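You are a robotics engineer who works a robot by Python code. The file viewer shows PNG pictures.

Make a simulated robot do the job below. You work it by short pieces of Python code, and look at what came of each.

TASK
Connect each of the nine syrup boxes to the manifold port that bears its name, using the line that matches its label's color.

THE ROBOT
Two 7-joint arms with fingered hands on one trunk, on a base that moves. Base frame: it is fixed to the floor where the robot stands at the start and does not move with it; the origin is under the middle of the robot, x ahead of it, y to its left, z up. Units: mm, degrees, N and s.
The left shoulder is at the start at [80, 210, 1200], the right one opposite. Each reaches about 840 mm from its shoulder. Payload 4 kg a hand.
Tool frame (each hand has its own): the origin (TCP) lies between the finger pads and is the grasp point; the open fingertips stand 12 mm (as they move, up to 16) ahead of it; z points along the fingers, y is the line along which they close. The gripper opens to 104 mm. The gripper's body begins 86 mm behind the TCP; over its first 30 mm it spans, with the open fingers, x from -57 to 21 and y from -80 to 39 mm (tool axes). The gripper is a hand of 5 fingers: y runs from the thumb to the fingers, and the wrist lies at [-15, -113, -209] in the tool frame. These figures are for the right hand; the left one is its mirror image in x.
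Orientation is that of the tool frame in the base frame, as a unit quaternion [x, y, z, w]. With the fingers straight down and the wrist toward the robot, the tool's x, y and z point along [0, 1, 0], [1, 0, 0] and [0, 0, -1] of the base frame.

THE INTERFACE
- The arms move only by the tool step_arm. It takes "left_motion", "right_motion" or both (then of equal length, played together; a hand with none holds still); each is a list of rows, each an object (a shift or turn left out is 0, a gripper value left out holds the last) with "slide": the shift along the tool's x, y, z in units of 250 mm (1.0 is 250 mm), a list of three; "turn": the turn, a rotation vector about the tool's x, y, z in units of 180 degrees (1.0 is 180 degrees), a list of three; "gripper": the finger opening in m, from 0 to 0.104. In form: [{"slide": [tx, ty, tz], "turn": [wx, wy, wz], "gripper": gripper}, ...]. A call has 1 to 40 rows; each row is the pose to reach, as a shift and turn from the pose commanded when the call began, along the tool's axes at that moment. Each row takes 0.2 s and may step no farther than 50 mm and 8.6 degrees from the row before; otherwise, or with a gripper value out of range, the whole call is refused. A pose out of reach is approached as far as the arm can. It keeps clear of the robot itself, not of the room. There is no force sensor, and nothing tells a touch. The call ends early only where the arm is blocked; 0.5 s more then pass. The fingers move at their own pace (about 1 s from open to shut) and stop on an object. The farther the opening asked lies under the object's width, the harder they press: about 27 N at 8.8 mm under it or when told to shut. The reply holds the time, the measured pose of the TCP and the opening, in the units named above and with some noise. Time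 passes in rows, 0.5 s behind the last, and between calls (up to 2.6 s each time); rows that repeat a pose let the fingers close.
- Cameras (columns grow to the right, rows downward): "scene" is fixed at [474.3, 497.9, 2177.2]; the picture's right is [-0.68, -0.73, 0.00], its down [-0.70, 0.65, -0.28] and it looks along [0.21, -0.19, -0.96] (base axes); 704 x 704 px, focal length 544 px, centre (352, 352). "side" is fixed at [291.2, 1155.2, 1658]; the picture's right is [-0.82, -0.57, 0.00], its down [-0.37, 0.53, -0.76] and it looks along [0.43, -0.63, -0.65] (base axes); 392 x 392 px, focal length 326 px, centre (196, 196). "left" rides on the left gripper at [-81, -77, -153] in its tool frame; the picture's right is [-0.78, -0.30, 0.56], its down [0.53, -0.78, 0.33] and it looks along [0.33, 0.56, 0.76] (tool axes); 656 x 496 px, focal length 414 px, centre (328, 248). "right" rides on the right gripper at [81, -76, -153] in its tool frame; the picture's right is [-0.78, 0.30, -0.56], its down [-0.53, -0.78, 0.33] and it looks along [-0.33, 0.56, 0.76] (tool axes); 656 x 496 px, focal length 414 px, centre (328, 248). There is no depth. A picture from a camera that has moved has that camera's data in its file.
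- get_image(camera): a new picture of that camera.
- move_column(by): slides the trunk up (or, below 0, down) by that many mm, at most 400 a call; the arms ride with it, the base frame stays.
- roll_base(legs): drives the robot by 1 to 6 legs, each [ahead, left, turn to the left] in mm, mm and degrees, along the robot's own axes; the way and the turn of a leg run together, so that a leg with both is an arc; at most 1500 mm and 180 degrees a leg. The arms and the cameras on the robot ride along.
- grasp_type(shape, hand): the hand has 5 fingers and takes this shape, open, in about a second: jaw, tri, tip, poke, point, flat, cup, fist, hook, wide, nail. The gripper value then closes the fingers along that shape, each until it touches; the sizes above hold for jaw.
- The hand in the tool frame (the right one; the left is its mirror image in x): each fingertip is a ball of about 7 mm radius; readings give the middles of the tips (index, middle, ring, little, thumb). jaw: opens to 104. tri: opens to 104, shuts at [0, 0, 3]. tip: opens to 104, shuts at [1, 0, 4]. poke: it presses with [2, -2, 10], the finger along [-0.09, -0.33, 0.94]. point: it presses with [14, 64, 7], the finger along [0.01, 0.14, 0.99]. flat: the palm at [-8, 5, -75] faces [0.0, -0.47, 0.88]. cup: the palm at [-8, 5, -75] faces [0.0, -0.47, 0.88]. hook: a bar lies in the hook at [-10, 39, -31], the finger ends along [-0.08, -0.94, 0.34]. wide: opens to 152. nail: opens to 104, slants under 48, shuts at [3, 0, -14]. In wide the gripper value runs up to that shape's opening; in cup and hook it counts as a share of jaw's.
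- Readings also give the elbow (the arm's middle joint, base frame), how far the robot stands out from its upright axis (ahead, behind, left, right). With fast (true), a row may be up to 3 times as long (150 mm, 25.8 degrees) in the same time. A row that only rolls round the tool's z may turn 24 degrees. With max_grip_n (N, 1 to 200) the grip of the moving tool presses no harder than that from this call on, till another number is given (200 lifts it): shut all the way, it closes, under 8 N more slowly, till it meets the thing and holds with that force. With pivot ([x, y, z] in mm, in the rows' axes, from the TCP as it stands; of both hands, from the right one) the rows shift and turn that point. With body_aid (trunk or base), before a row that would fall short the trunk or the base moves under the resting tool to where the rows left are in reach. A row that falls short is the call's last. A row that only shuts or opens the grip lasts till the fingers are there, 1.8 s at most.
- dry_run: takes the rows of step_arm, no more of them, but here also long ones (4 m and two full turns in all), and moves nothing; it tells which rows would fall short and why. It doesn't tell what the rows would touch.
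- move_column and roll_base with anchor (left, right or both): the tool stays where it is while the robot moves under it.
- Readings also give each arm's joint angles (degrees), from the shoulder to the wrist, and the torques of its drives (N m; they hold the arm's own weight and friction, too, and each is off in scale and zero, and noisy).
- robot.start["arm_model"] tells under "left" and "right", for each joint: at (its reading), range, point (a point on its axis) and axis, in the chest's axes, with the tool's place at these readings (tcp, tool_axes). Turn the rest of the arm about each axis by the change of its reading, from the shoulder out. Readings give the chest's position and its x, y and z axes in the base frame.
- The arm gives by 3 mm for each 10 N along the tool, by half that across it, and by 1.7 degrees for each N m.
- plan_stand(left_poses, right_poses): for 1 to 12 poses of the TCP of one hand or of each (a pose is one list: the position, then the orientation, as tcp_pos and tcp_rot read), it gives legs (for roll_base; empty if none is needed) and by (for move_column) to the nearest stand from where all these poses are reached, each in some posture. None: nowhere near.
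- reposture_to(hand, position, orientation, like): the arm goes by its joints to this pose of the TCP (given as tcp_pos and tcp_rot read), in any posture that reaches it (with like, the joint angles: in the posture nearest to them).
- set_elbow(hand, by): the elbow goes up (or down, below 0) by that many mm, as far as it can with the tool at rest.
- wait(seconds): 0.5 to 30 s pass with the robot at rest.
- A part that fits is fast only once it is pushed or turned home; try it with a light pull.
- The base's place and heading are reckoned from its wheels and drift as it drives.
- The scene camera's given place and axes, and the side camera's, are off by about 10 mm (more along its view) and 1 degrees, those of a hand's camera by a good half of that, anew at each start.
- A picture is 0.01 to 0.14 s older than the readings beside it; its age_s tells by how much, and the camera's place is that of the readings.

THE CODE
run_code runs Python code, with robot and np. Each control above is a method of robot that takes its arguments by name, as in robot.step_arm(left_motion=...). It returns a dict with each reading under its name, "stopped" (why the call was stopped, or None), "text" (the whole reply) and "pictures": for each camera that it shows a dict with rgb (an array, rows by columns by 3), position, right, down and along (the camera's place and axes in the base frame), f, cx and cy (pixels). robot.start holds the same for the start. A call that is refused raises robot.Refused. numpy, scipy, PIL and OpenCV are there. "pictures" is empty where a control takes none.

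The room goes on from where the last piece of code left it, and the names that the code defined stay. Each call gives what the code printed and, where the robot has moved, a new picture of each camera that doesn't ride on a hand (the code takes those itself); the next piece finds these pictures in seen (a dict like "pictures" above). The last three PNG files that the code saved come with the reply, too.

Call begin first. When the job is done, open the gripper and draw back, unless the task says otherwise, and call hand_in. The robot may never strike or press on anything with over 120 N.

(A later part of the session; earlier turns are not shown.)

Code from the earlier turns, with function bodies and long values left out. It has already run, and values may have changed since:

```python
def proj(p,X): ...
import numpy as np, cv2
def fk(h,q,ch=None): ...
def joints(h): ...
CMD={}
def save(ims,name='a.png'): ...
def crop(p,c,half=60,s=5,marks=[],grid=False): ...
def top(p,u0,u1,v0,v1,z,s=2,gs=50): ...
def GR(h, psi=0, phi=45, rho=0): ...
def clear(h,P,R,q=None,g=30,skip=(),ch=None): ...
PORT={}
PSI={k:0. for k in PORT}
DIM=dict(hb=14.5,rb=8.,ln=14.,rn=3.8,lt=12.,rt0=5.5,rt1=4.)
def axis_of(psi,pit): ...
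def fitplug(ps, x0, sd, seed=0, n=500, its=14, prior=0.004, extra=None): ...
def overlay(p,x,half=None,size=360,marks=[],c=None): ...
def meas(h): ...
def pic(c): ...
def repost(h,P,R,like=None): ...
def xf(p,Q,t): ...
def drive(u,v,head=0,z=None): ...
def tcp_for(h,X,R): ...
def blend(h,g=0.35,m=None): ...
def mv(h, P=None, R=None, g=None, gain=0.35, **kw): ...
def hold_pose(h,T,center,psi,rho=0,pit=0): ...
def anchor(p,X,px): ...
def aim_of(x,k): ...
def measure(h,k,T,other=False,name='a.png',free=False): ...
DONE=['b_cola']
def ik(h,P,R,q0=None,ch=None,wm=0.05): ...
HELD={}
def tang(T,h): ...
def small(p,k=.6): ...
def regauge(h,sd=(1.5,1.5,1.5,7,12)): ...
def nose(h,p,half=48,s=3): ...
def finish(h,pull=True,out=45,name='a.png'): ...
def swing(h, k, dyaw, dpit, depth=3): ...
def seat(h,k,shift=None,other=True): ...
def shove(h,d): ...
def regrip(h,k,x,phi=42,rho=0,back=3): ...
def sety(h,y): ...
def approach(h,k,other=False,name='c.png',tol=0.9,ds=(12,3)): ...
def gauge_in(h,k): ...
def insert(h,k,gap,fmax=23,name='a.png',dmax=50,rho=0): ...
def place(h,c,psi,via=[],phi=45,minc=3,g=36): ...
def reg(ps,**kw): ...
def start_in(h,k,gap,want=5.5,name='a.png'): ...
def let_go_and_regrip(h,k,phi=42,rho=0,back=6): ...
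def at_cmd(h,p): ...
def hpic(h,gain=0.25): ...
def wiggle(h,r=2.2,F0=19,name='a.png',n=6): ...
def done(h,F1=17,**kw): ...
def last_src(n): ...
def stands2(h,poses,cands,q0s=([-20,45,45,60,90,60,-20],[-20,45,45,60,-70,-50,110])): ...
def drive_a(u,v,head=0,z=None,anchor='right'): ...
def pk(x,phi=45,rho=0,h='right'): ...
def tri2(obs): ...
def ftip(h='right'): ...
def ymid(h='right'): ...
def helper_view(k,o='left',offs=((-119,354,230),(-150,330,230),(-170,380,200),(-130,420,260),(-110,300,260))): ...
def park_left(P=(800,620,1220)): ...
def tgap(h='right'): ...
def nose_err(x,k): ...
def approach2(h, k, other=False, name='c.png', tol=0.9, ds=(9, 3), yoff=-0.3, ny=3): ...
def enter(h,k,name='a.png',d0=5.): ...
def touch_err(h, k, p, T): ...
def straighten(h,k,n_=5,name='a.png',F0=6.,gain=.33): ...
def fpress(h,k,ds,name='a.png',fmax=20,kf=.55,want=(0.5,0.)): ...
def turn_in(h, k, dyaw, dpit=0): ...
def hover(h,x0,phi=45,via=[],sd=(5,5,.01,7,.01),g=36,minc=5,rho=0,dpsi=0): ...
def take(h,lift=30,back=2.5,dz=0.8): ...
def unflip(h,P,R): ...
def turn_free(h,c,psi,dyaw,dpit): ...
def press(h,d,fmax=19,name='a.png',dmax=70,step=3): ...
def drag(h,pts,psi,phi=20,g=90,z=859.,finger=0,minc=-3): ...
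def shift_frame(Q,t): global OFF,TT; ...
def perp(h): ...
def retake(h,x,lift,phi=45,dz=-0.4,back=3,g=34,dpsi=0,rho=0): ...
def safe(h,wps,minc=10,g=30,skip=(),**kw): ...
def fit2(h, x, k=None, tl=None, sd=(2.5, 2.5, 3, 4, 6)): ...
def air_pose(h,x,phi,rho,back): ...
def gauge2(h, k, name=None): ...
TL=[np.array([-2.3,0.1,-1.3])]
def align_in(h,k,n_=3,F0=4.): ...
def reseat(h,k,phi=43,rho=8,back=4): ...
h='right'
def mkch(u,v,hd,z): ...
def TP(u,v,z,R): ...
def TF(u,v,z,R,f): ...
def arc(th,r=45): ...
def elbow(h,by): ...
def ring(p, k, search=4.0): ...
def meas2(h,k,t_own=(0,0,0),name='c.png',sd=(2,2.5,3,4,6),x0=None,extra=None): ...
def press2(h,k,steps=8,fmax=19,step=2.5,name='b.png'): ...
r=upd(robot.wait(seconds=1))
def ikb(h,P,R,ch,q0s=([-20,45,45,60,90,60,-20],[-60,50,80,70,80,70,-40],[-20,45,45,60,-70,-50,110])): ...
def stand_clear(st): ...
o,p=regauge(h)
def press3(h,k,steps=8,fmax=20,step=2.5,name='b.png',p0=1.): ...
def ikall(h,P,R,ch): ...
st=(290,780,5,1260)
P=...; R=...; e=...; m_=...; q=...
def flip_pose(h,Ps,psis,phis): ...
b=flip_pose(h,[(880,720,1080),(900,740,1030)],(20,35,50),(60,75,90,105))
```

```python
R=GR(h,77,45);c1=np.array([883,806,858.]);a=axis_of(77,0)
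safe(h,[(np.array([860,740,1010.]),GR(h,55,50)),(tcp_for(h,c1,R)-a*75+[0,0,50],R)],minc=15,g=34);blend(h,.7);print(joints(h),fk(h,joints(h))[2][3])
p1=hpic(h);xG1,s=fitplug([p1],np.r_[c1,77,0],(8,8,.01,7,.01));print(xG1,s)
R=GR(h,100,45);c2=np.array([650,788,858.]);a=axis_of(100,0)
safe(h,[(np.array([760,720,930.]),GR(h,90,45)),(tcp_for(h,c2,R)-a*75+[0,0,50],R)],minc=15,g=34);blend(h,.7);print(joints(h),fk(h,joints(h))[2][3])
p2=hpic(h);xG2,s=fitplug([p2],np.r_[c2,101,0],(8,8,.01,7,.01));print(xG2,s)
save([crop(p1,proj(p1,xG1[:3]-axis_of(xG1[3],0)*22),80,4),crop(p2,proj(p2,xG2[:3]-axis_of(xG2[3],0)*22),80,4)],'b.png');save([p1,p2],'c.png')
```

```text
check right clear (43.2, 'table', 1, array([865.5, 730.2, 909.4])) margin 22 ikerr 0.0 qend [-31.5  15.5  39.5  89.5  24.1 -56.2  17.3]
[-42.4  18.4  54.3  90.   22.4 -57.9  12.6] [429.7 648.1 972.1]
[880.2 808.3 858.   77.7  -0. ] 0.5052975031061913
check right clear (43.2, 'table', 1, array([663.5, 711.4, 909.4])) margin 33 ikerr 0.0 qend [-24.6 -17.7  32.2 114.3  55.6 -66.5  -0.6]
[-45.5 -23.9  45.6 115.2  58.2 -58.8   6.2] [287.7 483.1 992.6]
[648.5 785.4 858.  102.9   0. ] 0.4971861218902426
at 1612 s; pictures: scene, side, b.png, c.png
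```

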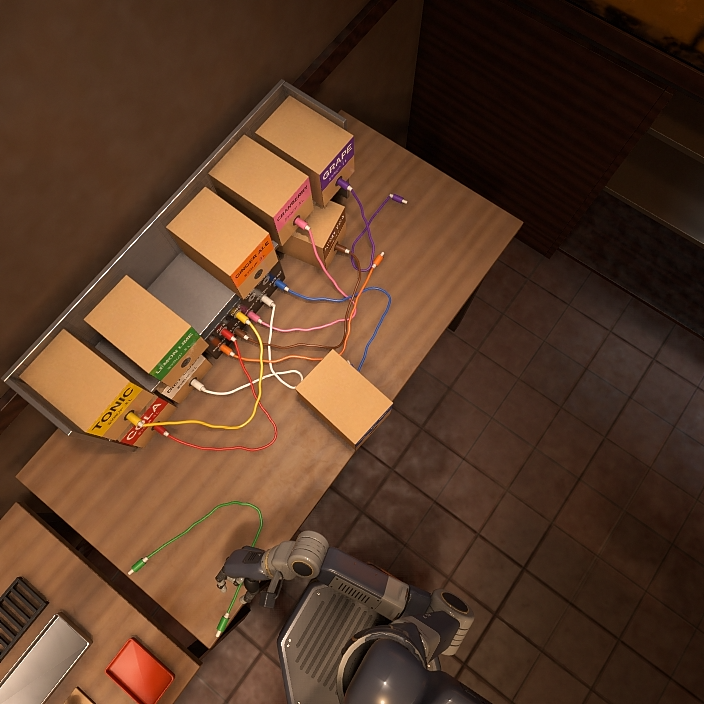

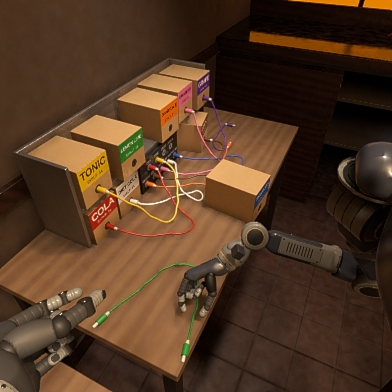

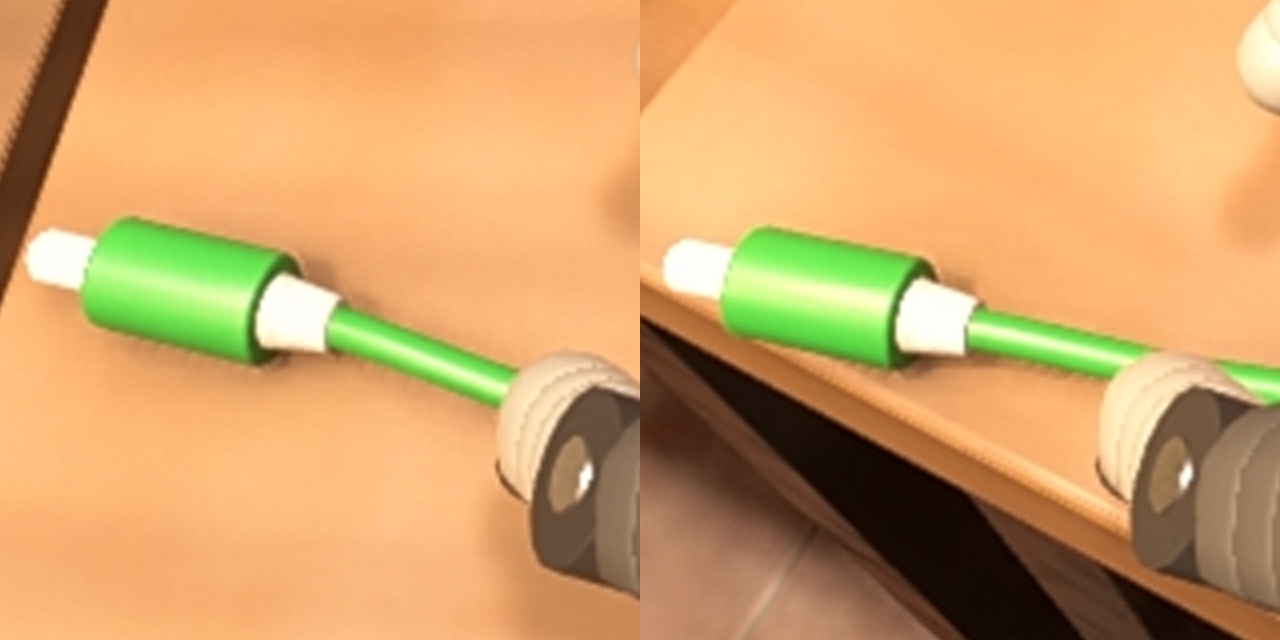

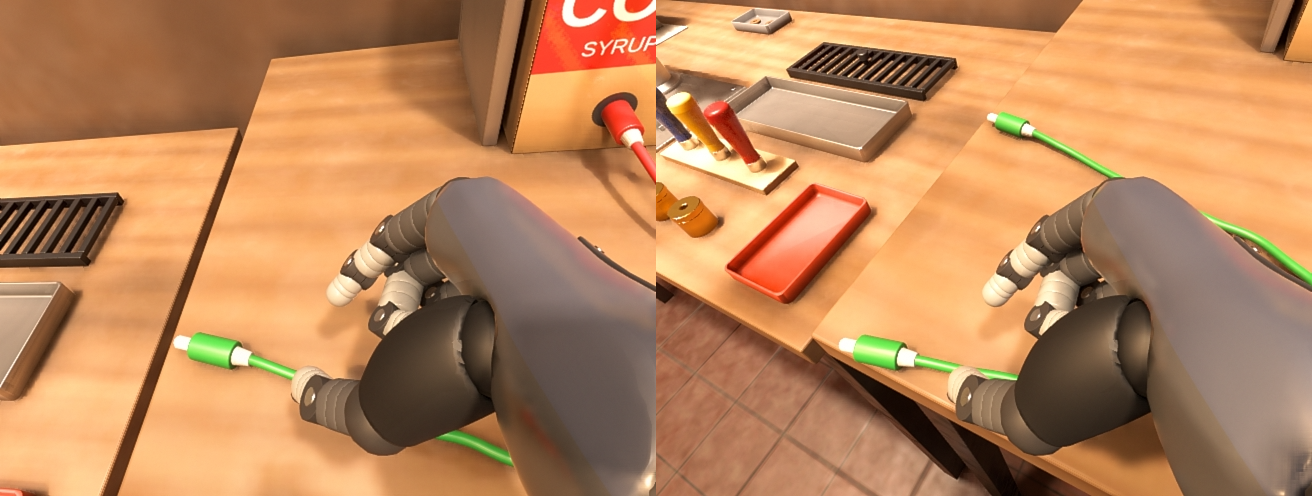

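```python
ok=hover(h,xG1[:4],45,via=[(np.array([760,720,930.]),GR(h,90,45))],g=32,sd=(3,3,.01,4,.01));print(ok,joints(h))
if ok: take(h,lift=20,back=3,dz=0.5);print('perp',perp(h),ftip())
```

```text
check right clear (35.2, 'table', 1, array([874.9, 784.1, 901.4])) margin 35 ikerr 0.0 qend [-28.5  17.2  26.9  84.2  19.  -49.7  26.4]
check right clear (13.2, 'table', 1, array([877.7, 799.1, 879.4])) margin 62 ikerr 0.0 qend [-45.5  20.8  48.3  80.1  16.8 -46.6  18.9]
hover [879.6 807.7 858.   77.6  -0. ] 0.45 [879.5 807.2 858.   77.7  -0. ] 0.49 clear (45.0, 'table2', 2)
True [-48.4  21.6  52.4  80.7  16.5 -46.8  17.1]
down [-2.6  1.3  1.6] [-4.7 -1.2  1.4]
shut gap 26.7 (array([ 0.6, 12.6,  4.4]), array([ -0.2, -14.1,   3.6]), 11.0)
y raw -1.1 tips -0.8 gap 26.7 (array([ 0.6, 12.6,  4.4]), array([ -0.2, -14.1,   3.6]), 11.6)
held T [ 2.8 -1.1  6. ] (42.5, -0.2) score 0.46
perp -0.2506028927744347 (array([ 0.6, 12.6,  4.4]), array([ -0.2, -14.1,   3.6]), 11.6)
at 1619 s; pictures: scene, side, a.png
```

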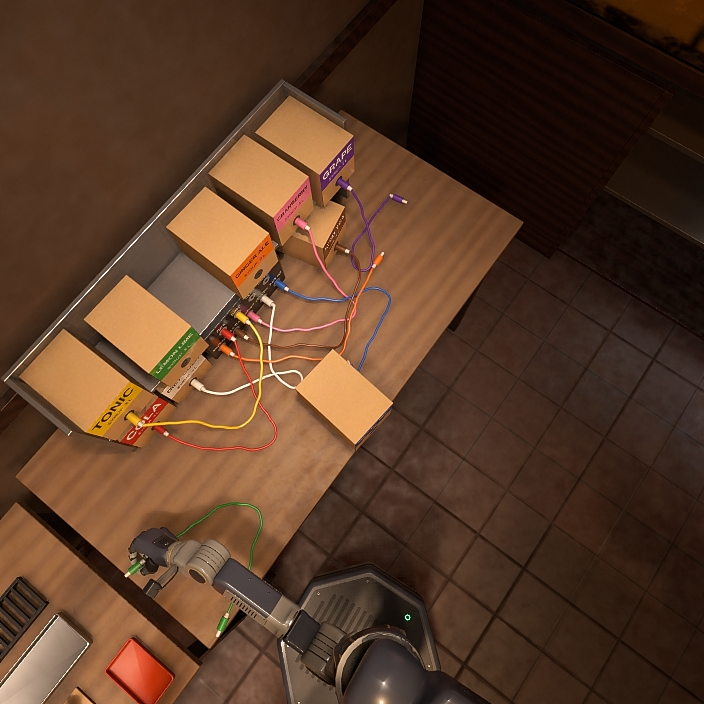

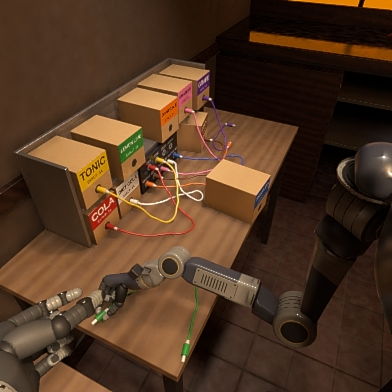

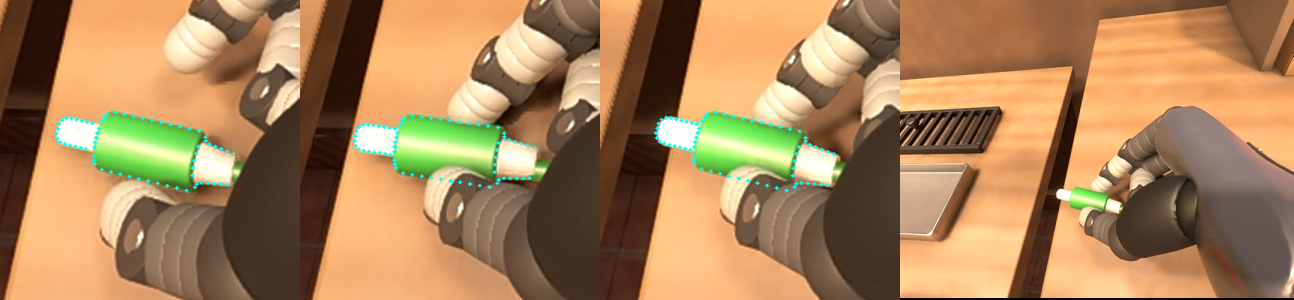

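```python
ims=[];tops=[]
for P,psi in [((925,770,915),55),((935,700,960),25)]:
    safe(h,[(np.array(P,float),GR(h,psi,45))],g=14,step=12,astep=4,minc=10);blend(h,.3)
    sety(h,ymid(h)-.3);o,p=regauge(h);ims.append(o);print('gap %.1f perp %.1f'%(tgap(h),perp(h)),joints(h));tops.append(top(pic('scene'),600,1000,480,860,858,s=1.5))
save(ims+[small(p)],'b.png');save(tops,'c.png')
```

```text
check right clear (31.3, 'table', 1, array([901. , 785.9, 897.5])) margin 57 ikerr 0.0 qend [-50.3  28.   51.5  80.7 -16.6 -42.9  52.8]
gauge T [ 2.5 -1.   6.2] (42.8, 0.2) score 0.43 w 11.6 x [928.2 776.4 912.6  54.8   2.1]
gap 26.7 perp 0.0 [-55.9  32.3  61.8  80.9 -17.7 -41.8  46.1]
check right clear (64.0, 'table', 1, array([928.7, 747.2, 930.2])) margin 50 ikerr 0.0 qend [-54.8  35.6  54.6  82.8 -55.1 -53.5  90.1]
gauge T [ 2.5 -1.   6.2] (42.1, 0.2) score 0.42 w 11.6 x [939.8 703.3 957.6  25.    2.8]
gap 26.7 perp 0.1 [-62.2  44.3  71.3  83.8 -61.2 -45.5  82.3]
at 1623 s; pictures: scene, side, b.png, c.png
```

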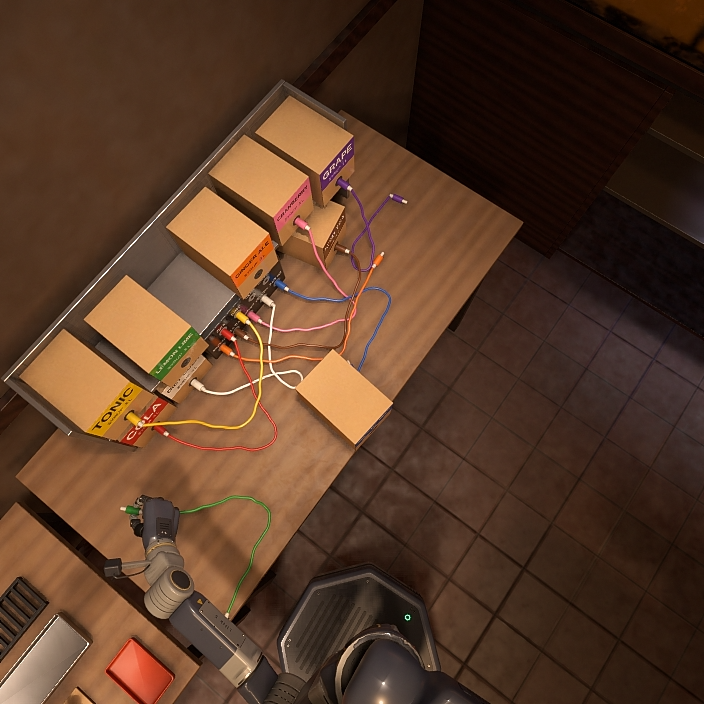

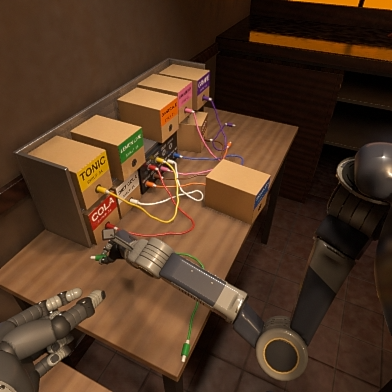

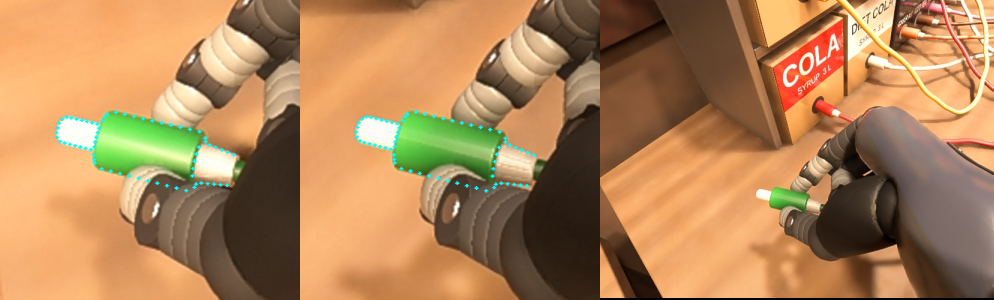

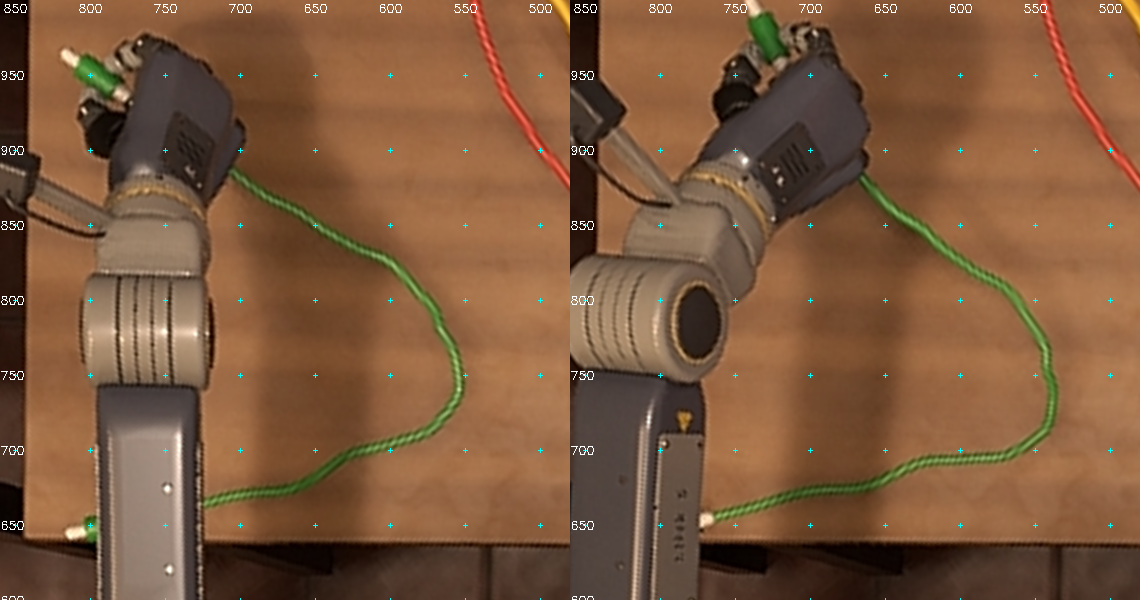

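```python
ims=[];tops=[]
for P,psi in [((915,590,1030),8),((910,470,1050),0),((910,380,1045),0)]:
    safe(h,[(np.array(P,float),GR(h,psi,45))],g=14,step=12,astep=4,minc=10);blend(h,.3)
    sety(h,ymid(h)-.3);o,p=regauge(h);ims.append(o);print('gap %.1f perp %.1f'%(tgap(h),perp(h)),joints(h));tops.append(top(pic('scene'),600,1000,380,860,858,s=1.1))
print(reg([p],search=22))
save(ims+[small(p)],'b.png');save(tops,'c.png')
```

```text
check right clear (100.3, 'wallL', 0, array([929.8, 672.3, 977.6])) margin 47 ikerr 0.0 qend [-49.9  41.5  56.2  93.4 -62.5 -64.5  87.2]
gauge T [ 2.7 -0.9  5.9] (41.5, 0.6) score 0.4 w 11.6 x [ 921.3  592.5 1027.5    7.3    3.4]
gap 26.7 perp -0.2 [-56.5  51.   70.3  93.5 -70.4 -55.3  82.6]
check right clear (108.0, 'lemon', 0, array([ 910.,  470., 1050.])) margin 51 ikerr 0.0 qend [-35.8  45.   57.8  95.7 -58.  -63.   76.5]
gauge T [ 2.7 -0.4  6.7] (37.5, 0.9) score 0.4 w 11.7 x [ 915.8  470.5 1047.3   -1.     7.5]
gap 25.5 perp 1.2 [-42.2  54.2  71.4  96.7 -63.8 -54.1  70.2]
check right clear (93.9, 'sour', 10, array([ 910.,  380., 1045.])) margin 51 ikerr 0.0 qend [-23.1  47.5  61.5  93.2 -47.2 -57.3  61.8]
gauge T [ 3.1 -0.6  6.4] (35.3, 1.3) score 0.41 w 11.7 x [ 916.7  380.5 1043.1   -1.3    9.8]
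gap 25.9 perp 1.1 [-27.1  53.9  70.7  93.9 -50.2 -51.9  55.7]
register [ 0.3 -1.6  0.9  0.1] n 4 res med 0.2 max 0.7 []
[ 0.3 -1.6  0.9  0.1]
at 1631 s; pictures: scene, side, b.png, c.png
```

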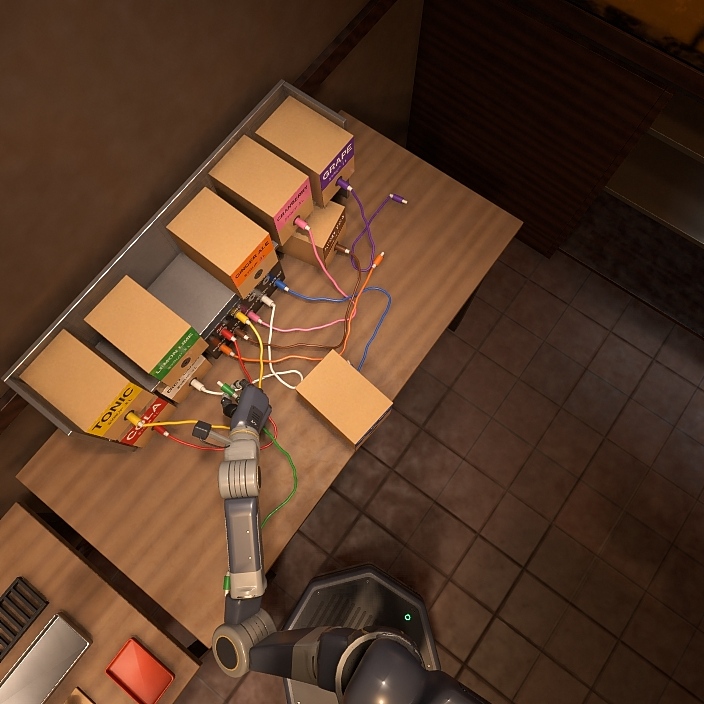

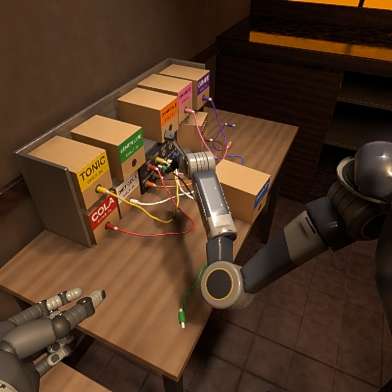

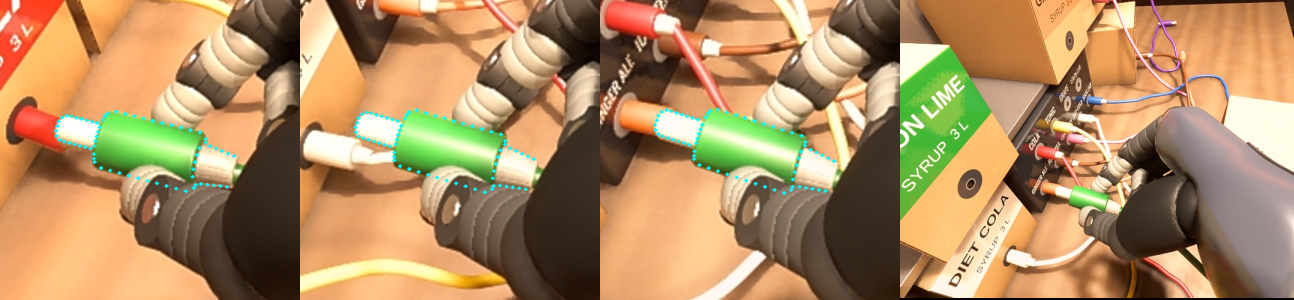

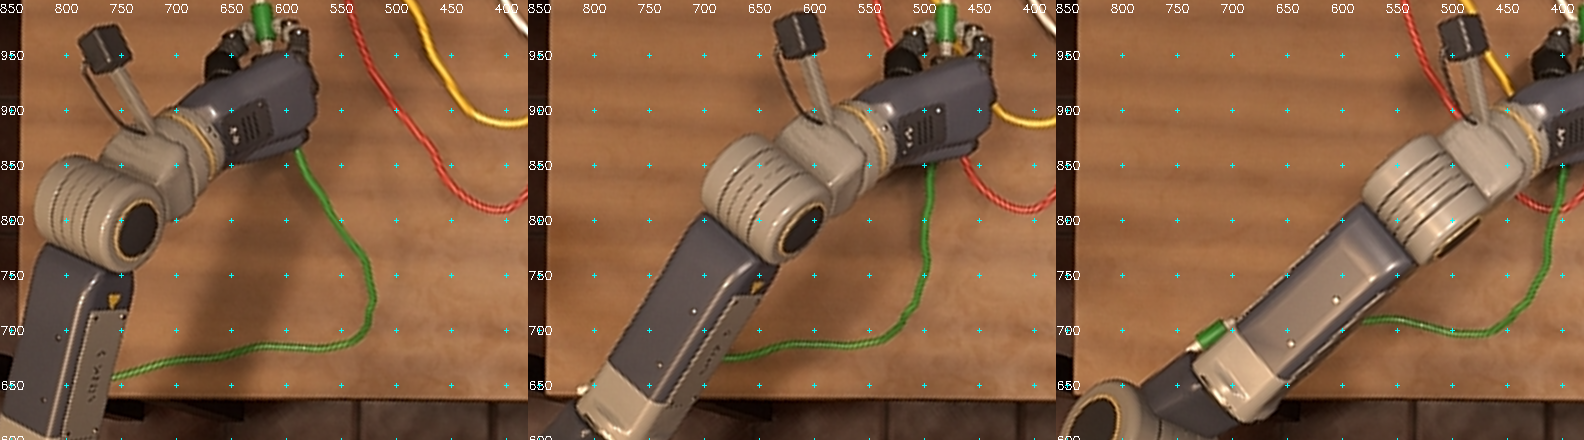

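```python
k='b_lemon';T=HELD[h]['T'];P,R=hold_pose(h,T,PORT[k]-axis_of(PSI[k],0)*(28.4+22),PSI[k],0,2)
print([clear(h,P+axis_of(PSI[k],0)*d,R,None,14) for d in(0,22,36)],ik(h,P,R))
safe(h,[(P+[-15,0,0],R),(P,R)],g=14,step=8,astep=3,minc=10);blend(h,.5);print(joints(h))
o,p=regauge(h);print('gap %.1f perp %.1f'%(tgap(h),perp(h)))
hv=helper_view(k);print(hv)
sety(h,ymid(h)-.3);m=measure(h,k,HELD[h]['T'],hv,'c.png');print(tang(m['T'],h),tgap(h))
```

```text
[(40.4, 'lemon', 0), (18.4, 'lemon', 0), (4.4, 'lemon', 0)] (array([-16.9,  60.6,  59.3,  72.2, -65.3, -57.2,  69.5]), 0.010206893844841634, 57.84662673860193)
check right clear (40.4, 'lemon', 0, array([ 974.4,  388. , 1043.2])) margin 55 ikerr 0.0 qend [-14.6  57.6  53.2  72.2 -61.3 -60.4  71.4]
[-18.8  63.5  64.4  73.1 -68.6 -54.5  67.6]
gauge T [ 3.2 -0.5  6.5] (29.5, 0.2) score 0.41 w 11.7 x [ 980.9  387.9 1040.    -1.1    7.9]
gap 25.9 perp 1.5
check left clear (87.4, 'wallL', 5, array([ 902.1,  613.9, 1134.1])) margin 40 ikerr 0.0 qend [ -1.3  73.5 -62.2  49.1  96.4 -47.6  69.4]
True
own: shift [-0.7 -1.2  0.2] tip-port [-23.7  -0.6   5.6] yaw 0.8 pitch 7.9 score 0.42 T [ 3.6 -1.7  4.5] frac 1.00
two: shift [ 0.4  0.6 -0.7] tip-port [-23.3  -1.1   4.6] yaw 1.0 pitch 7.9 score 0.32 T [ 3.3 -1.1  5.5]
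(29.5, 0.3) 25.0
at 1637 s; pictures: scene, side, c.png
```

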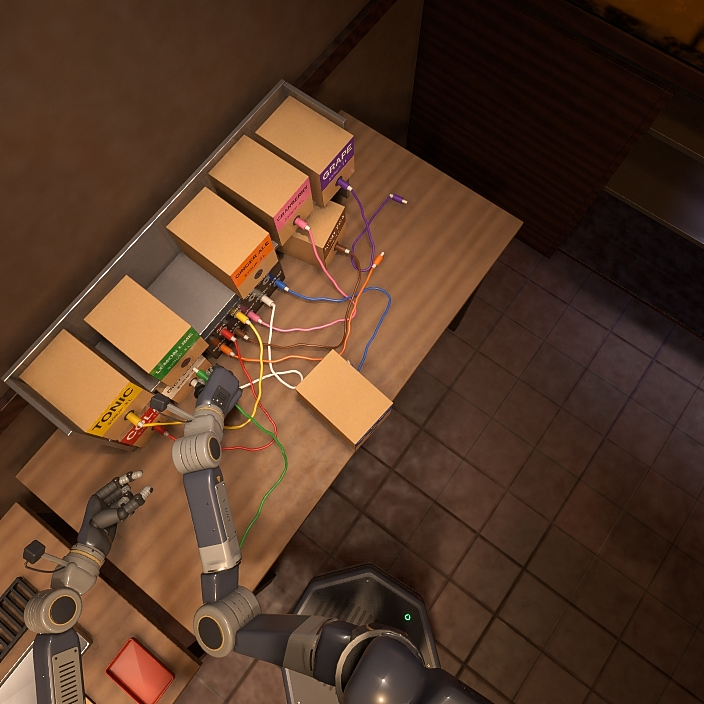

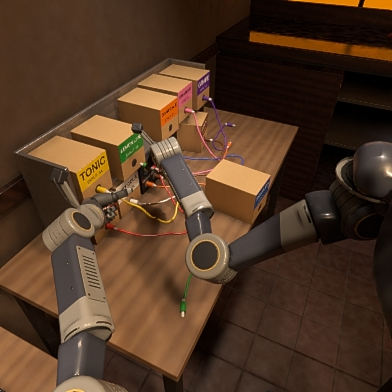

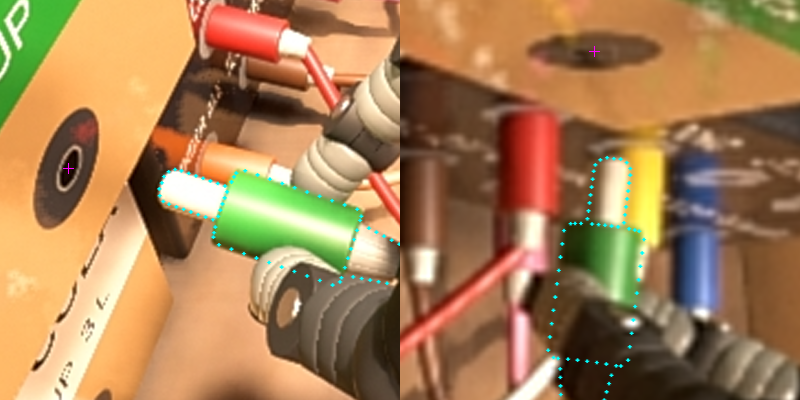

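```python
HELD[h]['T']=m['T'];e=approach2(h,k,other=True,ds=(10,2.5),tol=.8);print(e,HELD[h]['m']['xx'])
if np.hypot(e[1],e[2])<1.1:
    ok=enter(h,k);print(ok);print(gauge2(h,k,'b.png'))
```

```text
own: shift [-0.6 -1.   0.2] tip-port [-23.6  -0.5   5.8] yaw 0.9 pitch 7.8 score 0.42 T [ 3.8 -1.8  4. ] frac 1.00
two: shift [ 0.4  0.6 -0.7] tip-port [-23.3  -0.9   4.7] yaw 1.1 pitch 8.0 score 0.32 T [ 3.4 -1.3  5.2]
own: shift [-0.6 -0.  -0.3] tip-port [-10.6   1.7   1. ] yaw 0.2 pitch 8.1 score 0.39 T [ 3.7 -1.8  4.2] frac 1.00
two: shift [ 0.5  0.5 -0.6] tip-port [-10.6   1.9   1.3] yaw 0.7 pitch 8.5 score 0.30 T [ 3.8 -1.7  4.2]
   nose [-10.5   1.8   0.7] gap 25.0 (29.4, 0.9)
own: shift [-0.1  0.1 -0.1] tip-port [-2.4  1.9 -0.3] yaw 2.9 pitch 8.0 score 0.37 T [ 3.2 -1.8  4.4] frac 0.88
two: shift [ 0.4  0.5 -0.6] tip-port [-2.8  2.6  1.4] yaw 2.8 pitch 8.0 score 0.28 T [ 4.  -2.5  2.8]
   nose [-2.7  2.4  0.9] gap 24.7 (29.5, -1.8)
own: shift [-0.7  0.1 -0.3] tip-port [-2.6 -0.1 -1.7] yaw 2.9 pitch 7.8 score 0.37 T [ 3.  -1.6  4.8] frac 0.88
two: shift [ 0.5  0.5 -0.6] tip-port [-2.9  0.4 -0.4] yaw 2.8 pitch 7.8 score 0.29 T [ 3.5 -2.1  3.6]
   nose [-2.9  0.2 -0.9] gap 24.3 (29.7, -1.8)
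own: shift [-0.1  0.7 -0.3] tip-port [-1.6 -0.   0.6] yaw 1.1 pitch 9.1 score 0.38 T [ 3.9 -1.9  4. ] frac 0.86
two: shift [ 0.4  0.5 -0.6] tip-port [-1.8  0.5  1.9] yaw 1.3 pitch 9.6 score 0.31 T [ 4.4 -2.4  3.1]
   nose [-1.8  0.4  1.3] gap 25.3 (28.4, -0.0)
own: shift [ 0.1  0.1 -0. ] tip-port [-1.9 -0.8  0.1] yaw 1.1 pitch 9.6 score 0.39 T [ 4.  -2.   3.9] frac 0.87
two: shift [ 0.5  0.6 -0.6] tip-port [-2.1 -0.4  1. ] yaw 1.1 pitch 9.8 score 0.30 T [ 4.4 -2.4  3.1]
   nose [-2.1 -0.5  0.4] gap 25.3 (27.8, 0.0)
clear (19.4, 'lemon', 0)
[-2.1 -0.5  0.4] [1001.   386.8 1036.1   -0.9    9.8]
cmd 2.5 adv 2.2 F [ 0.7 -0.8  0.2]
      depth 0.9 (off 3.8 px) yaw -0.1 pitch 8.2 s 0.36 T [ 3.6 -1.9  4.1]
cmd 5.0 adv 3.3 F [ 3.5 -1.5  0.7]
      depth 1.4 (off 2.7 px) yaw 0.4 pitch 7.9 s 0.36 T [ 3.1 -1.9  4.3]
cmd 5.8 adv 4.2 F [1.7 1.5 1.9]
      depth 2.6 (off 1.8 px) yaw 2.1 pitch 7.0 s 0.33 T [ 2.7 -2.   4.4]
cmd 6.6 adv 4.7 F [3.4 0.7 2.3]
      depth 4.1 (off 1.7 px) yaw 3.9 pitch 6.4 s 0.32 T [ 3.  -1.9  4.4]
True
gauge2 depth 3.6 yaw 2.7 pitch 1.2 s 0.25 left port True
(np.float64(3.638758009260434), np.float64(2.7392810942127235), np.float64(1.206354327775409))
at 1645 s; pictures: scene, side, c.png, a.png, b.png
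```

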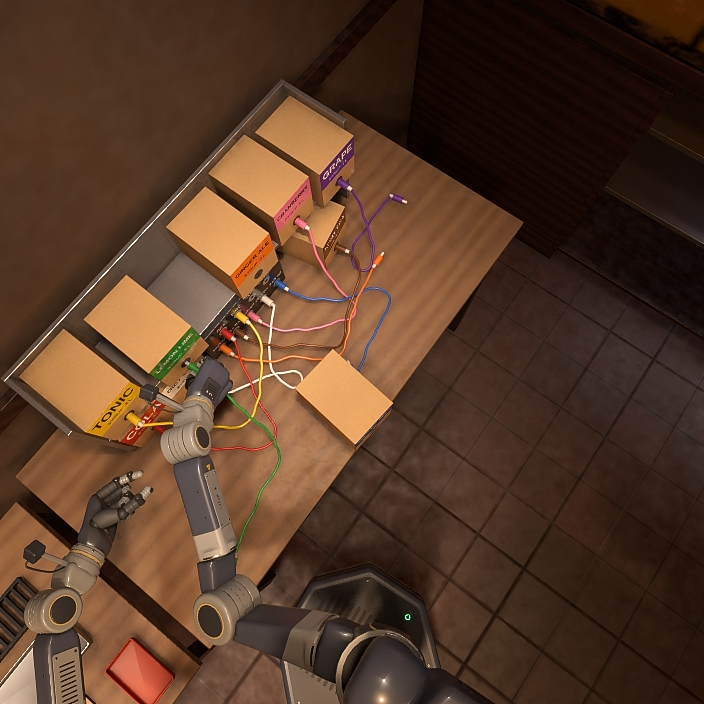

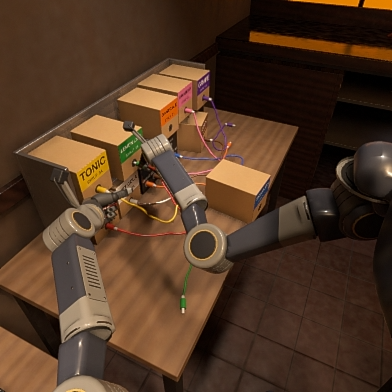

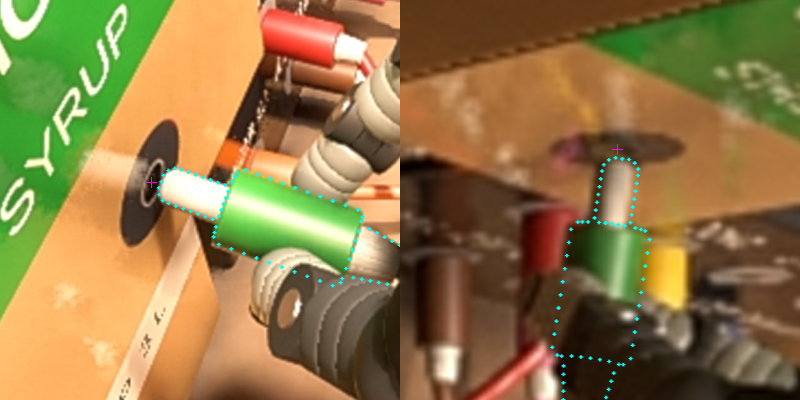

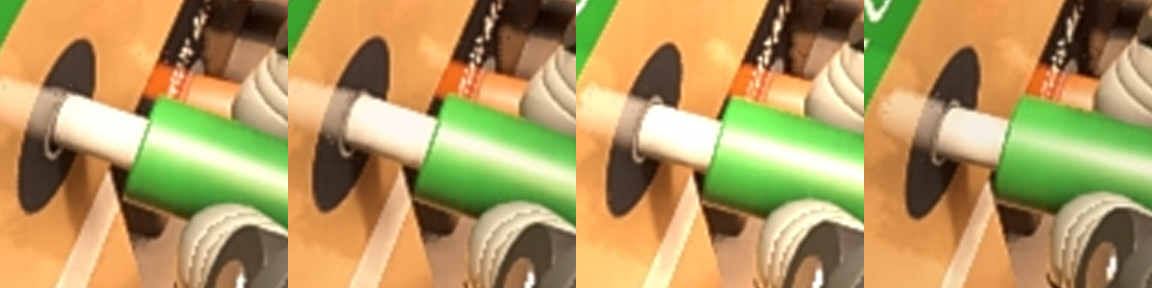

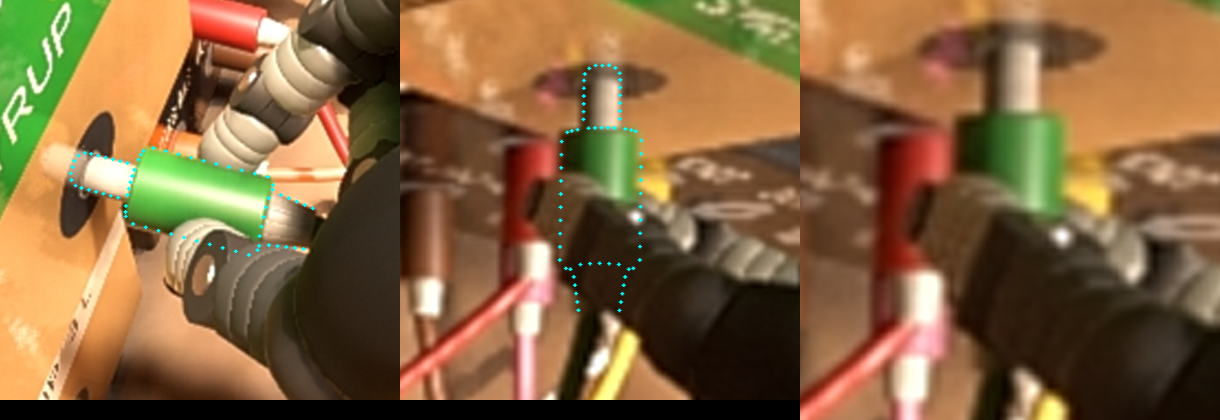

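```python
H=HELD[h];turn_in(h,k,-2.5);home=press3(h,k,steps=10,fmax=19)
```

```text
own: port not seen
cmd 9.1 adv 6.8 F [4.8 1.2 2.4]
own: port not seen
      depth 5.4 (off 1.1 px) yaw 0.7 pitch 6.0 s 0.31 T [ 2.9 -1.7  4.2]
NOT home bias [0.  0.7 0.6] gap 24.3 (array([ 0.7, 11.1,  3.1]), array([  0.2, -13.2,   1.8]), 11.2)
at 1647 s; pictures: scene, side, b.png
```

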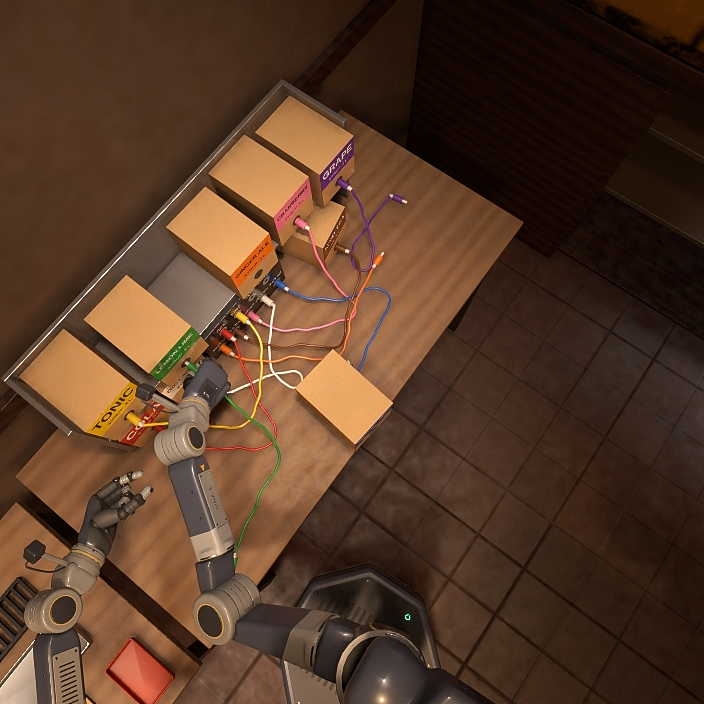

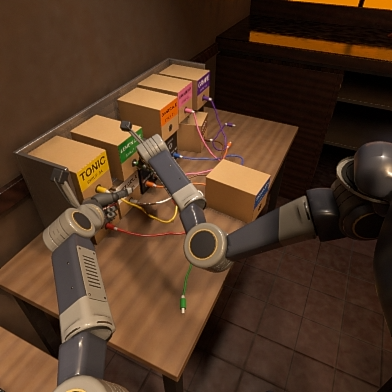

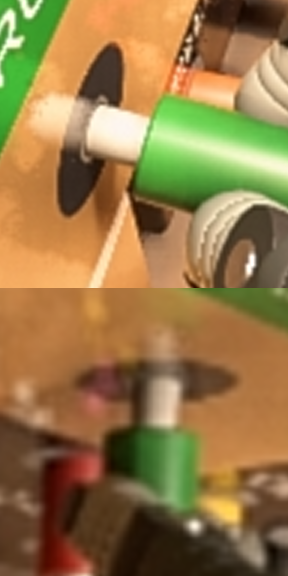

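```python
def gauge2(h,k,name=None):
    H=HELD[h];n=axis_of(PSI[k],0);o='left' if h=='right' else 'right';pr=pic(h);pl=pic(o)
    qr=xf(pr,np.eye(3),H.setdefault('tr',np.array(H['m']['t']) if 'm' in H and 't' in H['m'] else np.zeros(3)));dr=ring(qr,k,4)
    if dr['sc']<.3: print('own: ring not seen',dr['sc']);return None
    qr,t=anchor(qr,PORT[k],dr['px']);H['tr']=H['tr']+t
    ql=xf(pl,np.eye(3),TL[0]);dl=ring(ql,k,4)
    if dl['sc']>.3: ql,t=anchor(ql,PORT[k],dl['px']);TL[0]=TL[0]+t
    def ex(X,A):
        t=(PORT[k]+n*2-X[:,:3])@n/(A@n);M=X[:,:3]+A*t[:,None]-PORT[k]-n*2;return 0.004*(np.linalg.norm(M,axis=1)/.45)**2
    c=PORT[k]-n*(DIM['hb']+DIM['ln']-H['dep']-1);x,s=fitplug([qr,ql],np.r_[c,PSI[k],0],(3,2,2.5,5,7),extra=ex);e=aim_of(x,k)
    print('gauge2 depth %.1f yaw %.1f pitch %.1f s %.2f rings %.2f %.2f'%(e[0][0],e[1],e[2],s,dr['sc'],dl['sc']),H['tr'])
    if name: save([overlay(qr,x,size=400),overlay(ql,x,size=400),crop(ql,proj(ql,x[:3]),30,7)],name)
    return e[0][0],e[1],e[2]
home=press3(h,k,steps=10,fmax=19)
```

```text
gauge2 depth 4.8 yaw -0.5 pitch 2.4 s 0.25 rings 0.88 0.84 [1.  0.1 0.3]
cmd 11.6 adv 10.1 F [ 7.3 -0.1  1.5]
gauge2 depth 6.9 yaw -0.6 pitch -0.0 s 0.25 rings 0.84 0.81 [ 0.6 -1.   0.6]
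cmd 14.1 adv 10.2 F [10.9 -0.9  1.4]
gauge2 depth 7.0 yaw -0.4 pitch -1.4 s 0.24 rings 0.85 0.79 [-0.1 -0.7  0.3]
cmd 16.6 adv 10.4 F [11.1  0.3  1.6]
gauge2 depth 8.4 yaw 0.5 pitch -0.9 s 0.21 rings 0.81 0.64 [-0.5 -0.9  0.3]
cmd 19.1 adv 11.6 F [14.3 -0.4  1.7]
gauge2 depth 10.0 yaw 0.1 pitch 0.3 s 0.20 rings 0.75 0.65 [-0.1 -0.9  0.4]
cmd 21.6 adv 15.5 F [10.6  1.1  1.2]
gauge2 depth 15.8 yaw 0.6 pitch -2.4 s 0.17 rings 0.74 0.74 [-0.2 -1.8  0.8]
HOME bias [0.  1.4 0.6] gap 24.6 (array([ 0.7, 11.1,  3.1]), array([ -1.3, -13.5,   2.2]), 11.2)
at 1650 s; pictures: scene, side, b.png
```

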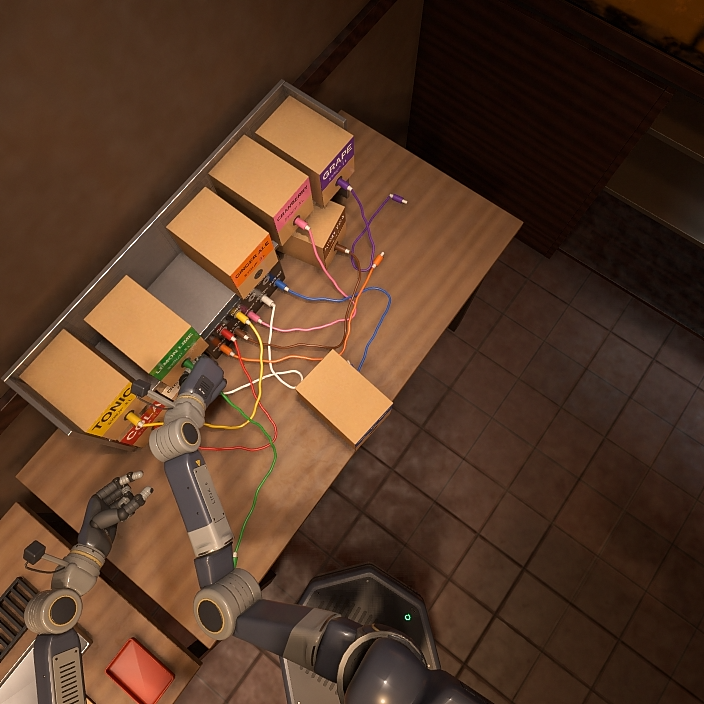

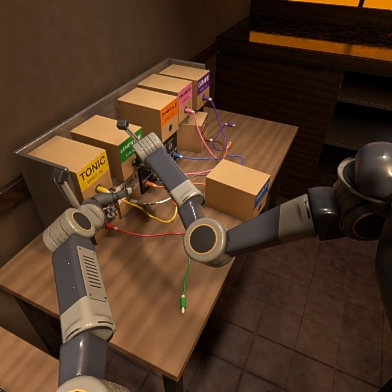

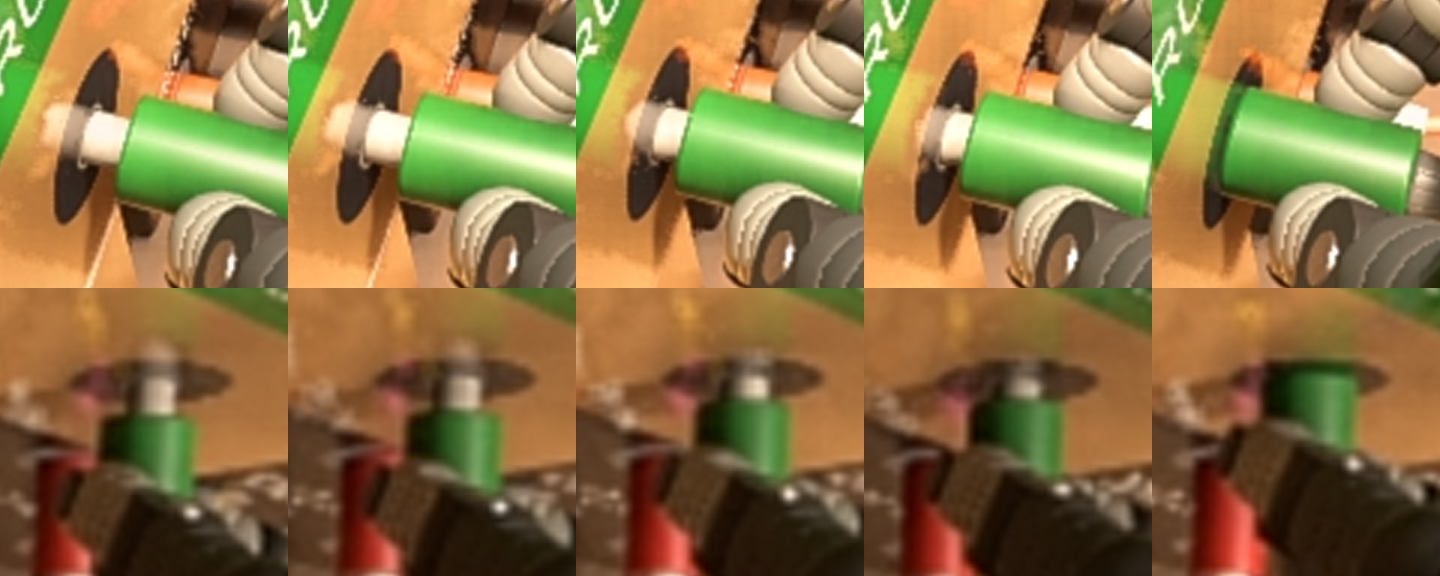

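```python
done(h,F1=15);print(DONE,len(DONE))
park_left((760,960,1280))
safe(h,[(CMD[h][0]+[-40,15,30],CMD[h][1]),(np.array([850,560,1100.]),GR(h,30,45)),(np.array([790,560,1010.]),GR(h,80,45))],minc=15);blend(h,.6);print(joints(h))
p=hpic(h);ps=pic('scene');save([p,top(ps,600,1000,380,860,858,s=1.24)],'c.png')
```

```text
cmd 23.5 adv 15.7 F [15.2 -1.7  1. ]
      depth 15.9 (off 1.3 px) yaw -0.1 pitch 3.7 s 0.21 T [ 3.4 -2.1  4.1]
eased [-0.1  2.6  0.2] adv 15.5
pull [-2.6  1.6 -0.2] adv 13.3
['b_cola', 'm_cran', 'b_cran', 'b_diet', 'm_diet', 'm_sour', 'b_tea', 'm_tea', 'b_grape', 'm_ginger', 'm_cola', 'm_tonic', 'b_tonic', 'b_lemon'] 14
check left clear (79.8, 'tower', 17, array([ 760.,  960., 1280.])) margin 31 ikerr 0.0 qend [ 54.3  77.1 -49.6  84.6 116.3 -84.3  71. ]
check right clear (57.8, 'lemon', 0, array([ 958.1,  395.8, 1089.8])) margin 19 ikerr 0.0 qend [  3.3  19.2  37.2 106.8  39.6 -96.    3.4]
[ -23.    40.2   79.   107.8   17.2 -108.3  -18.2]
at 1662 s; pictures: scene, side, a.png, c.png
```

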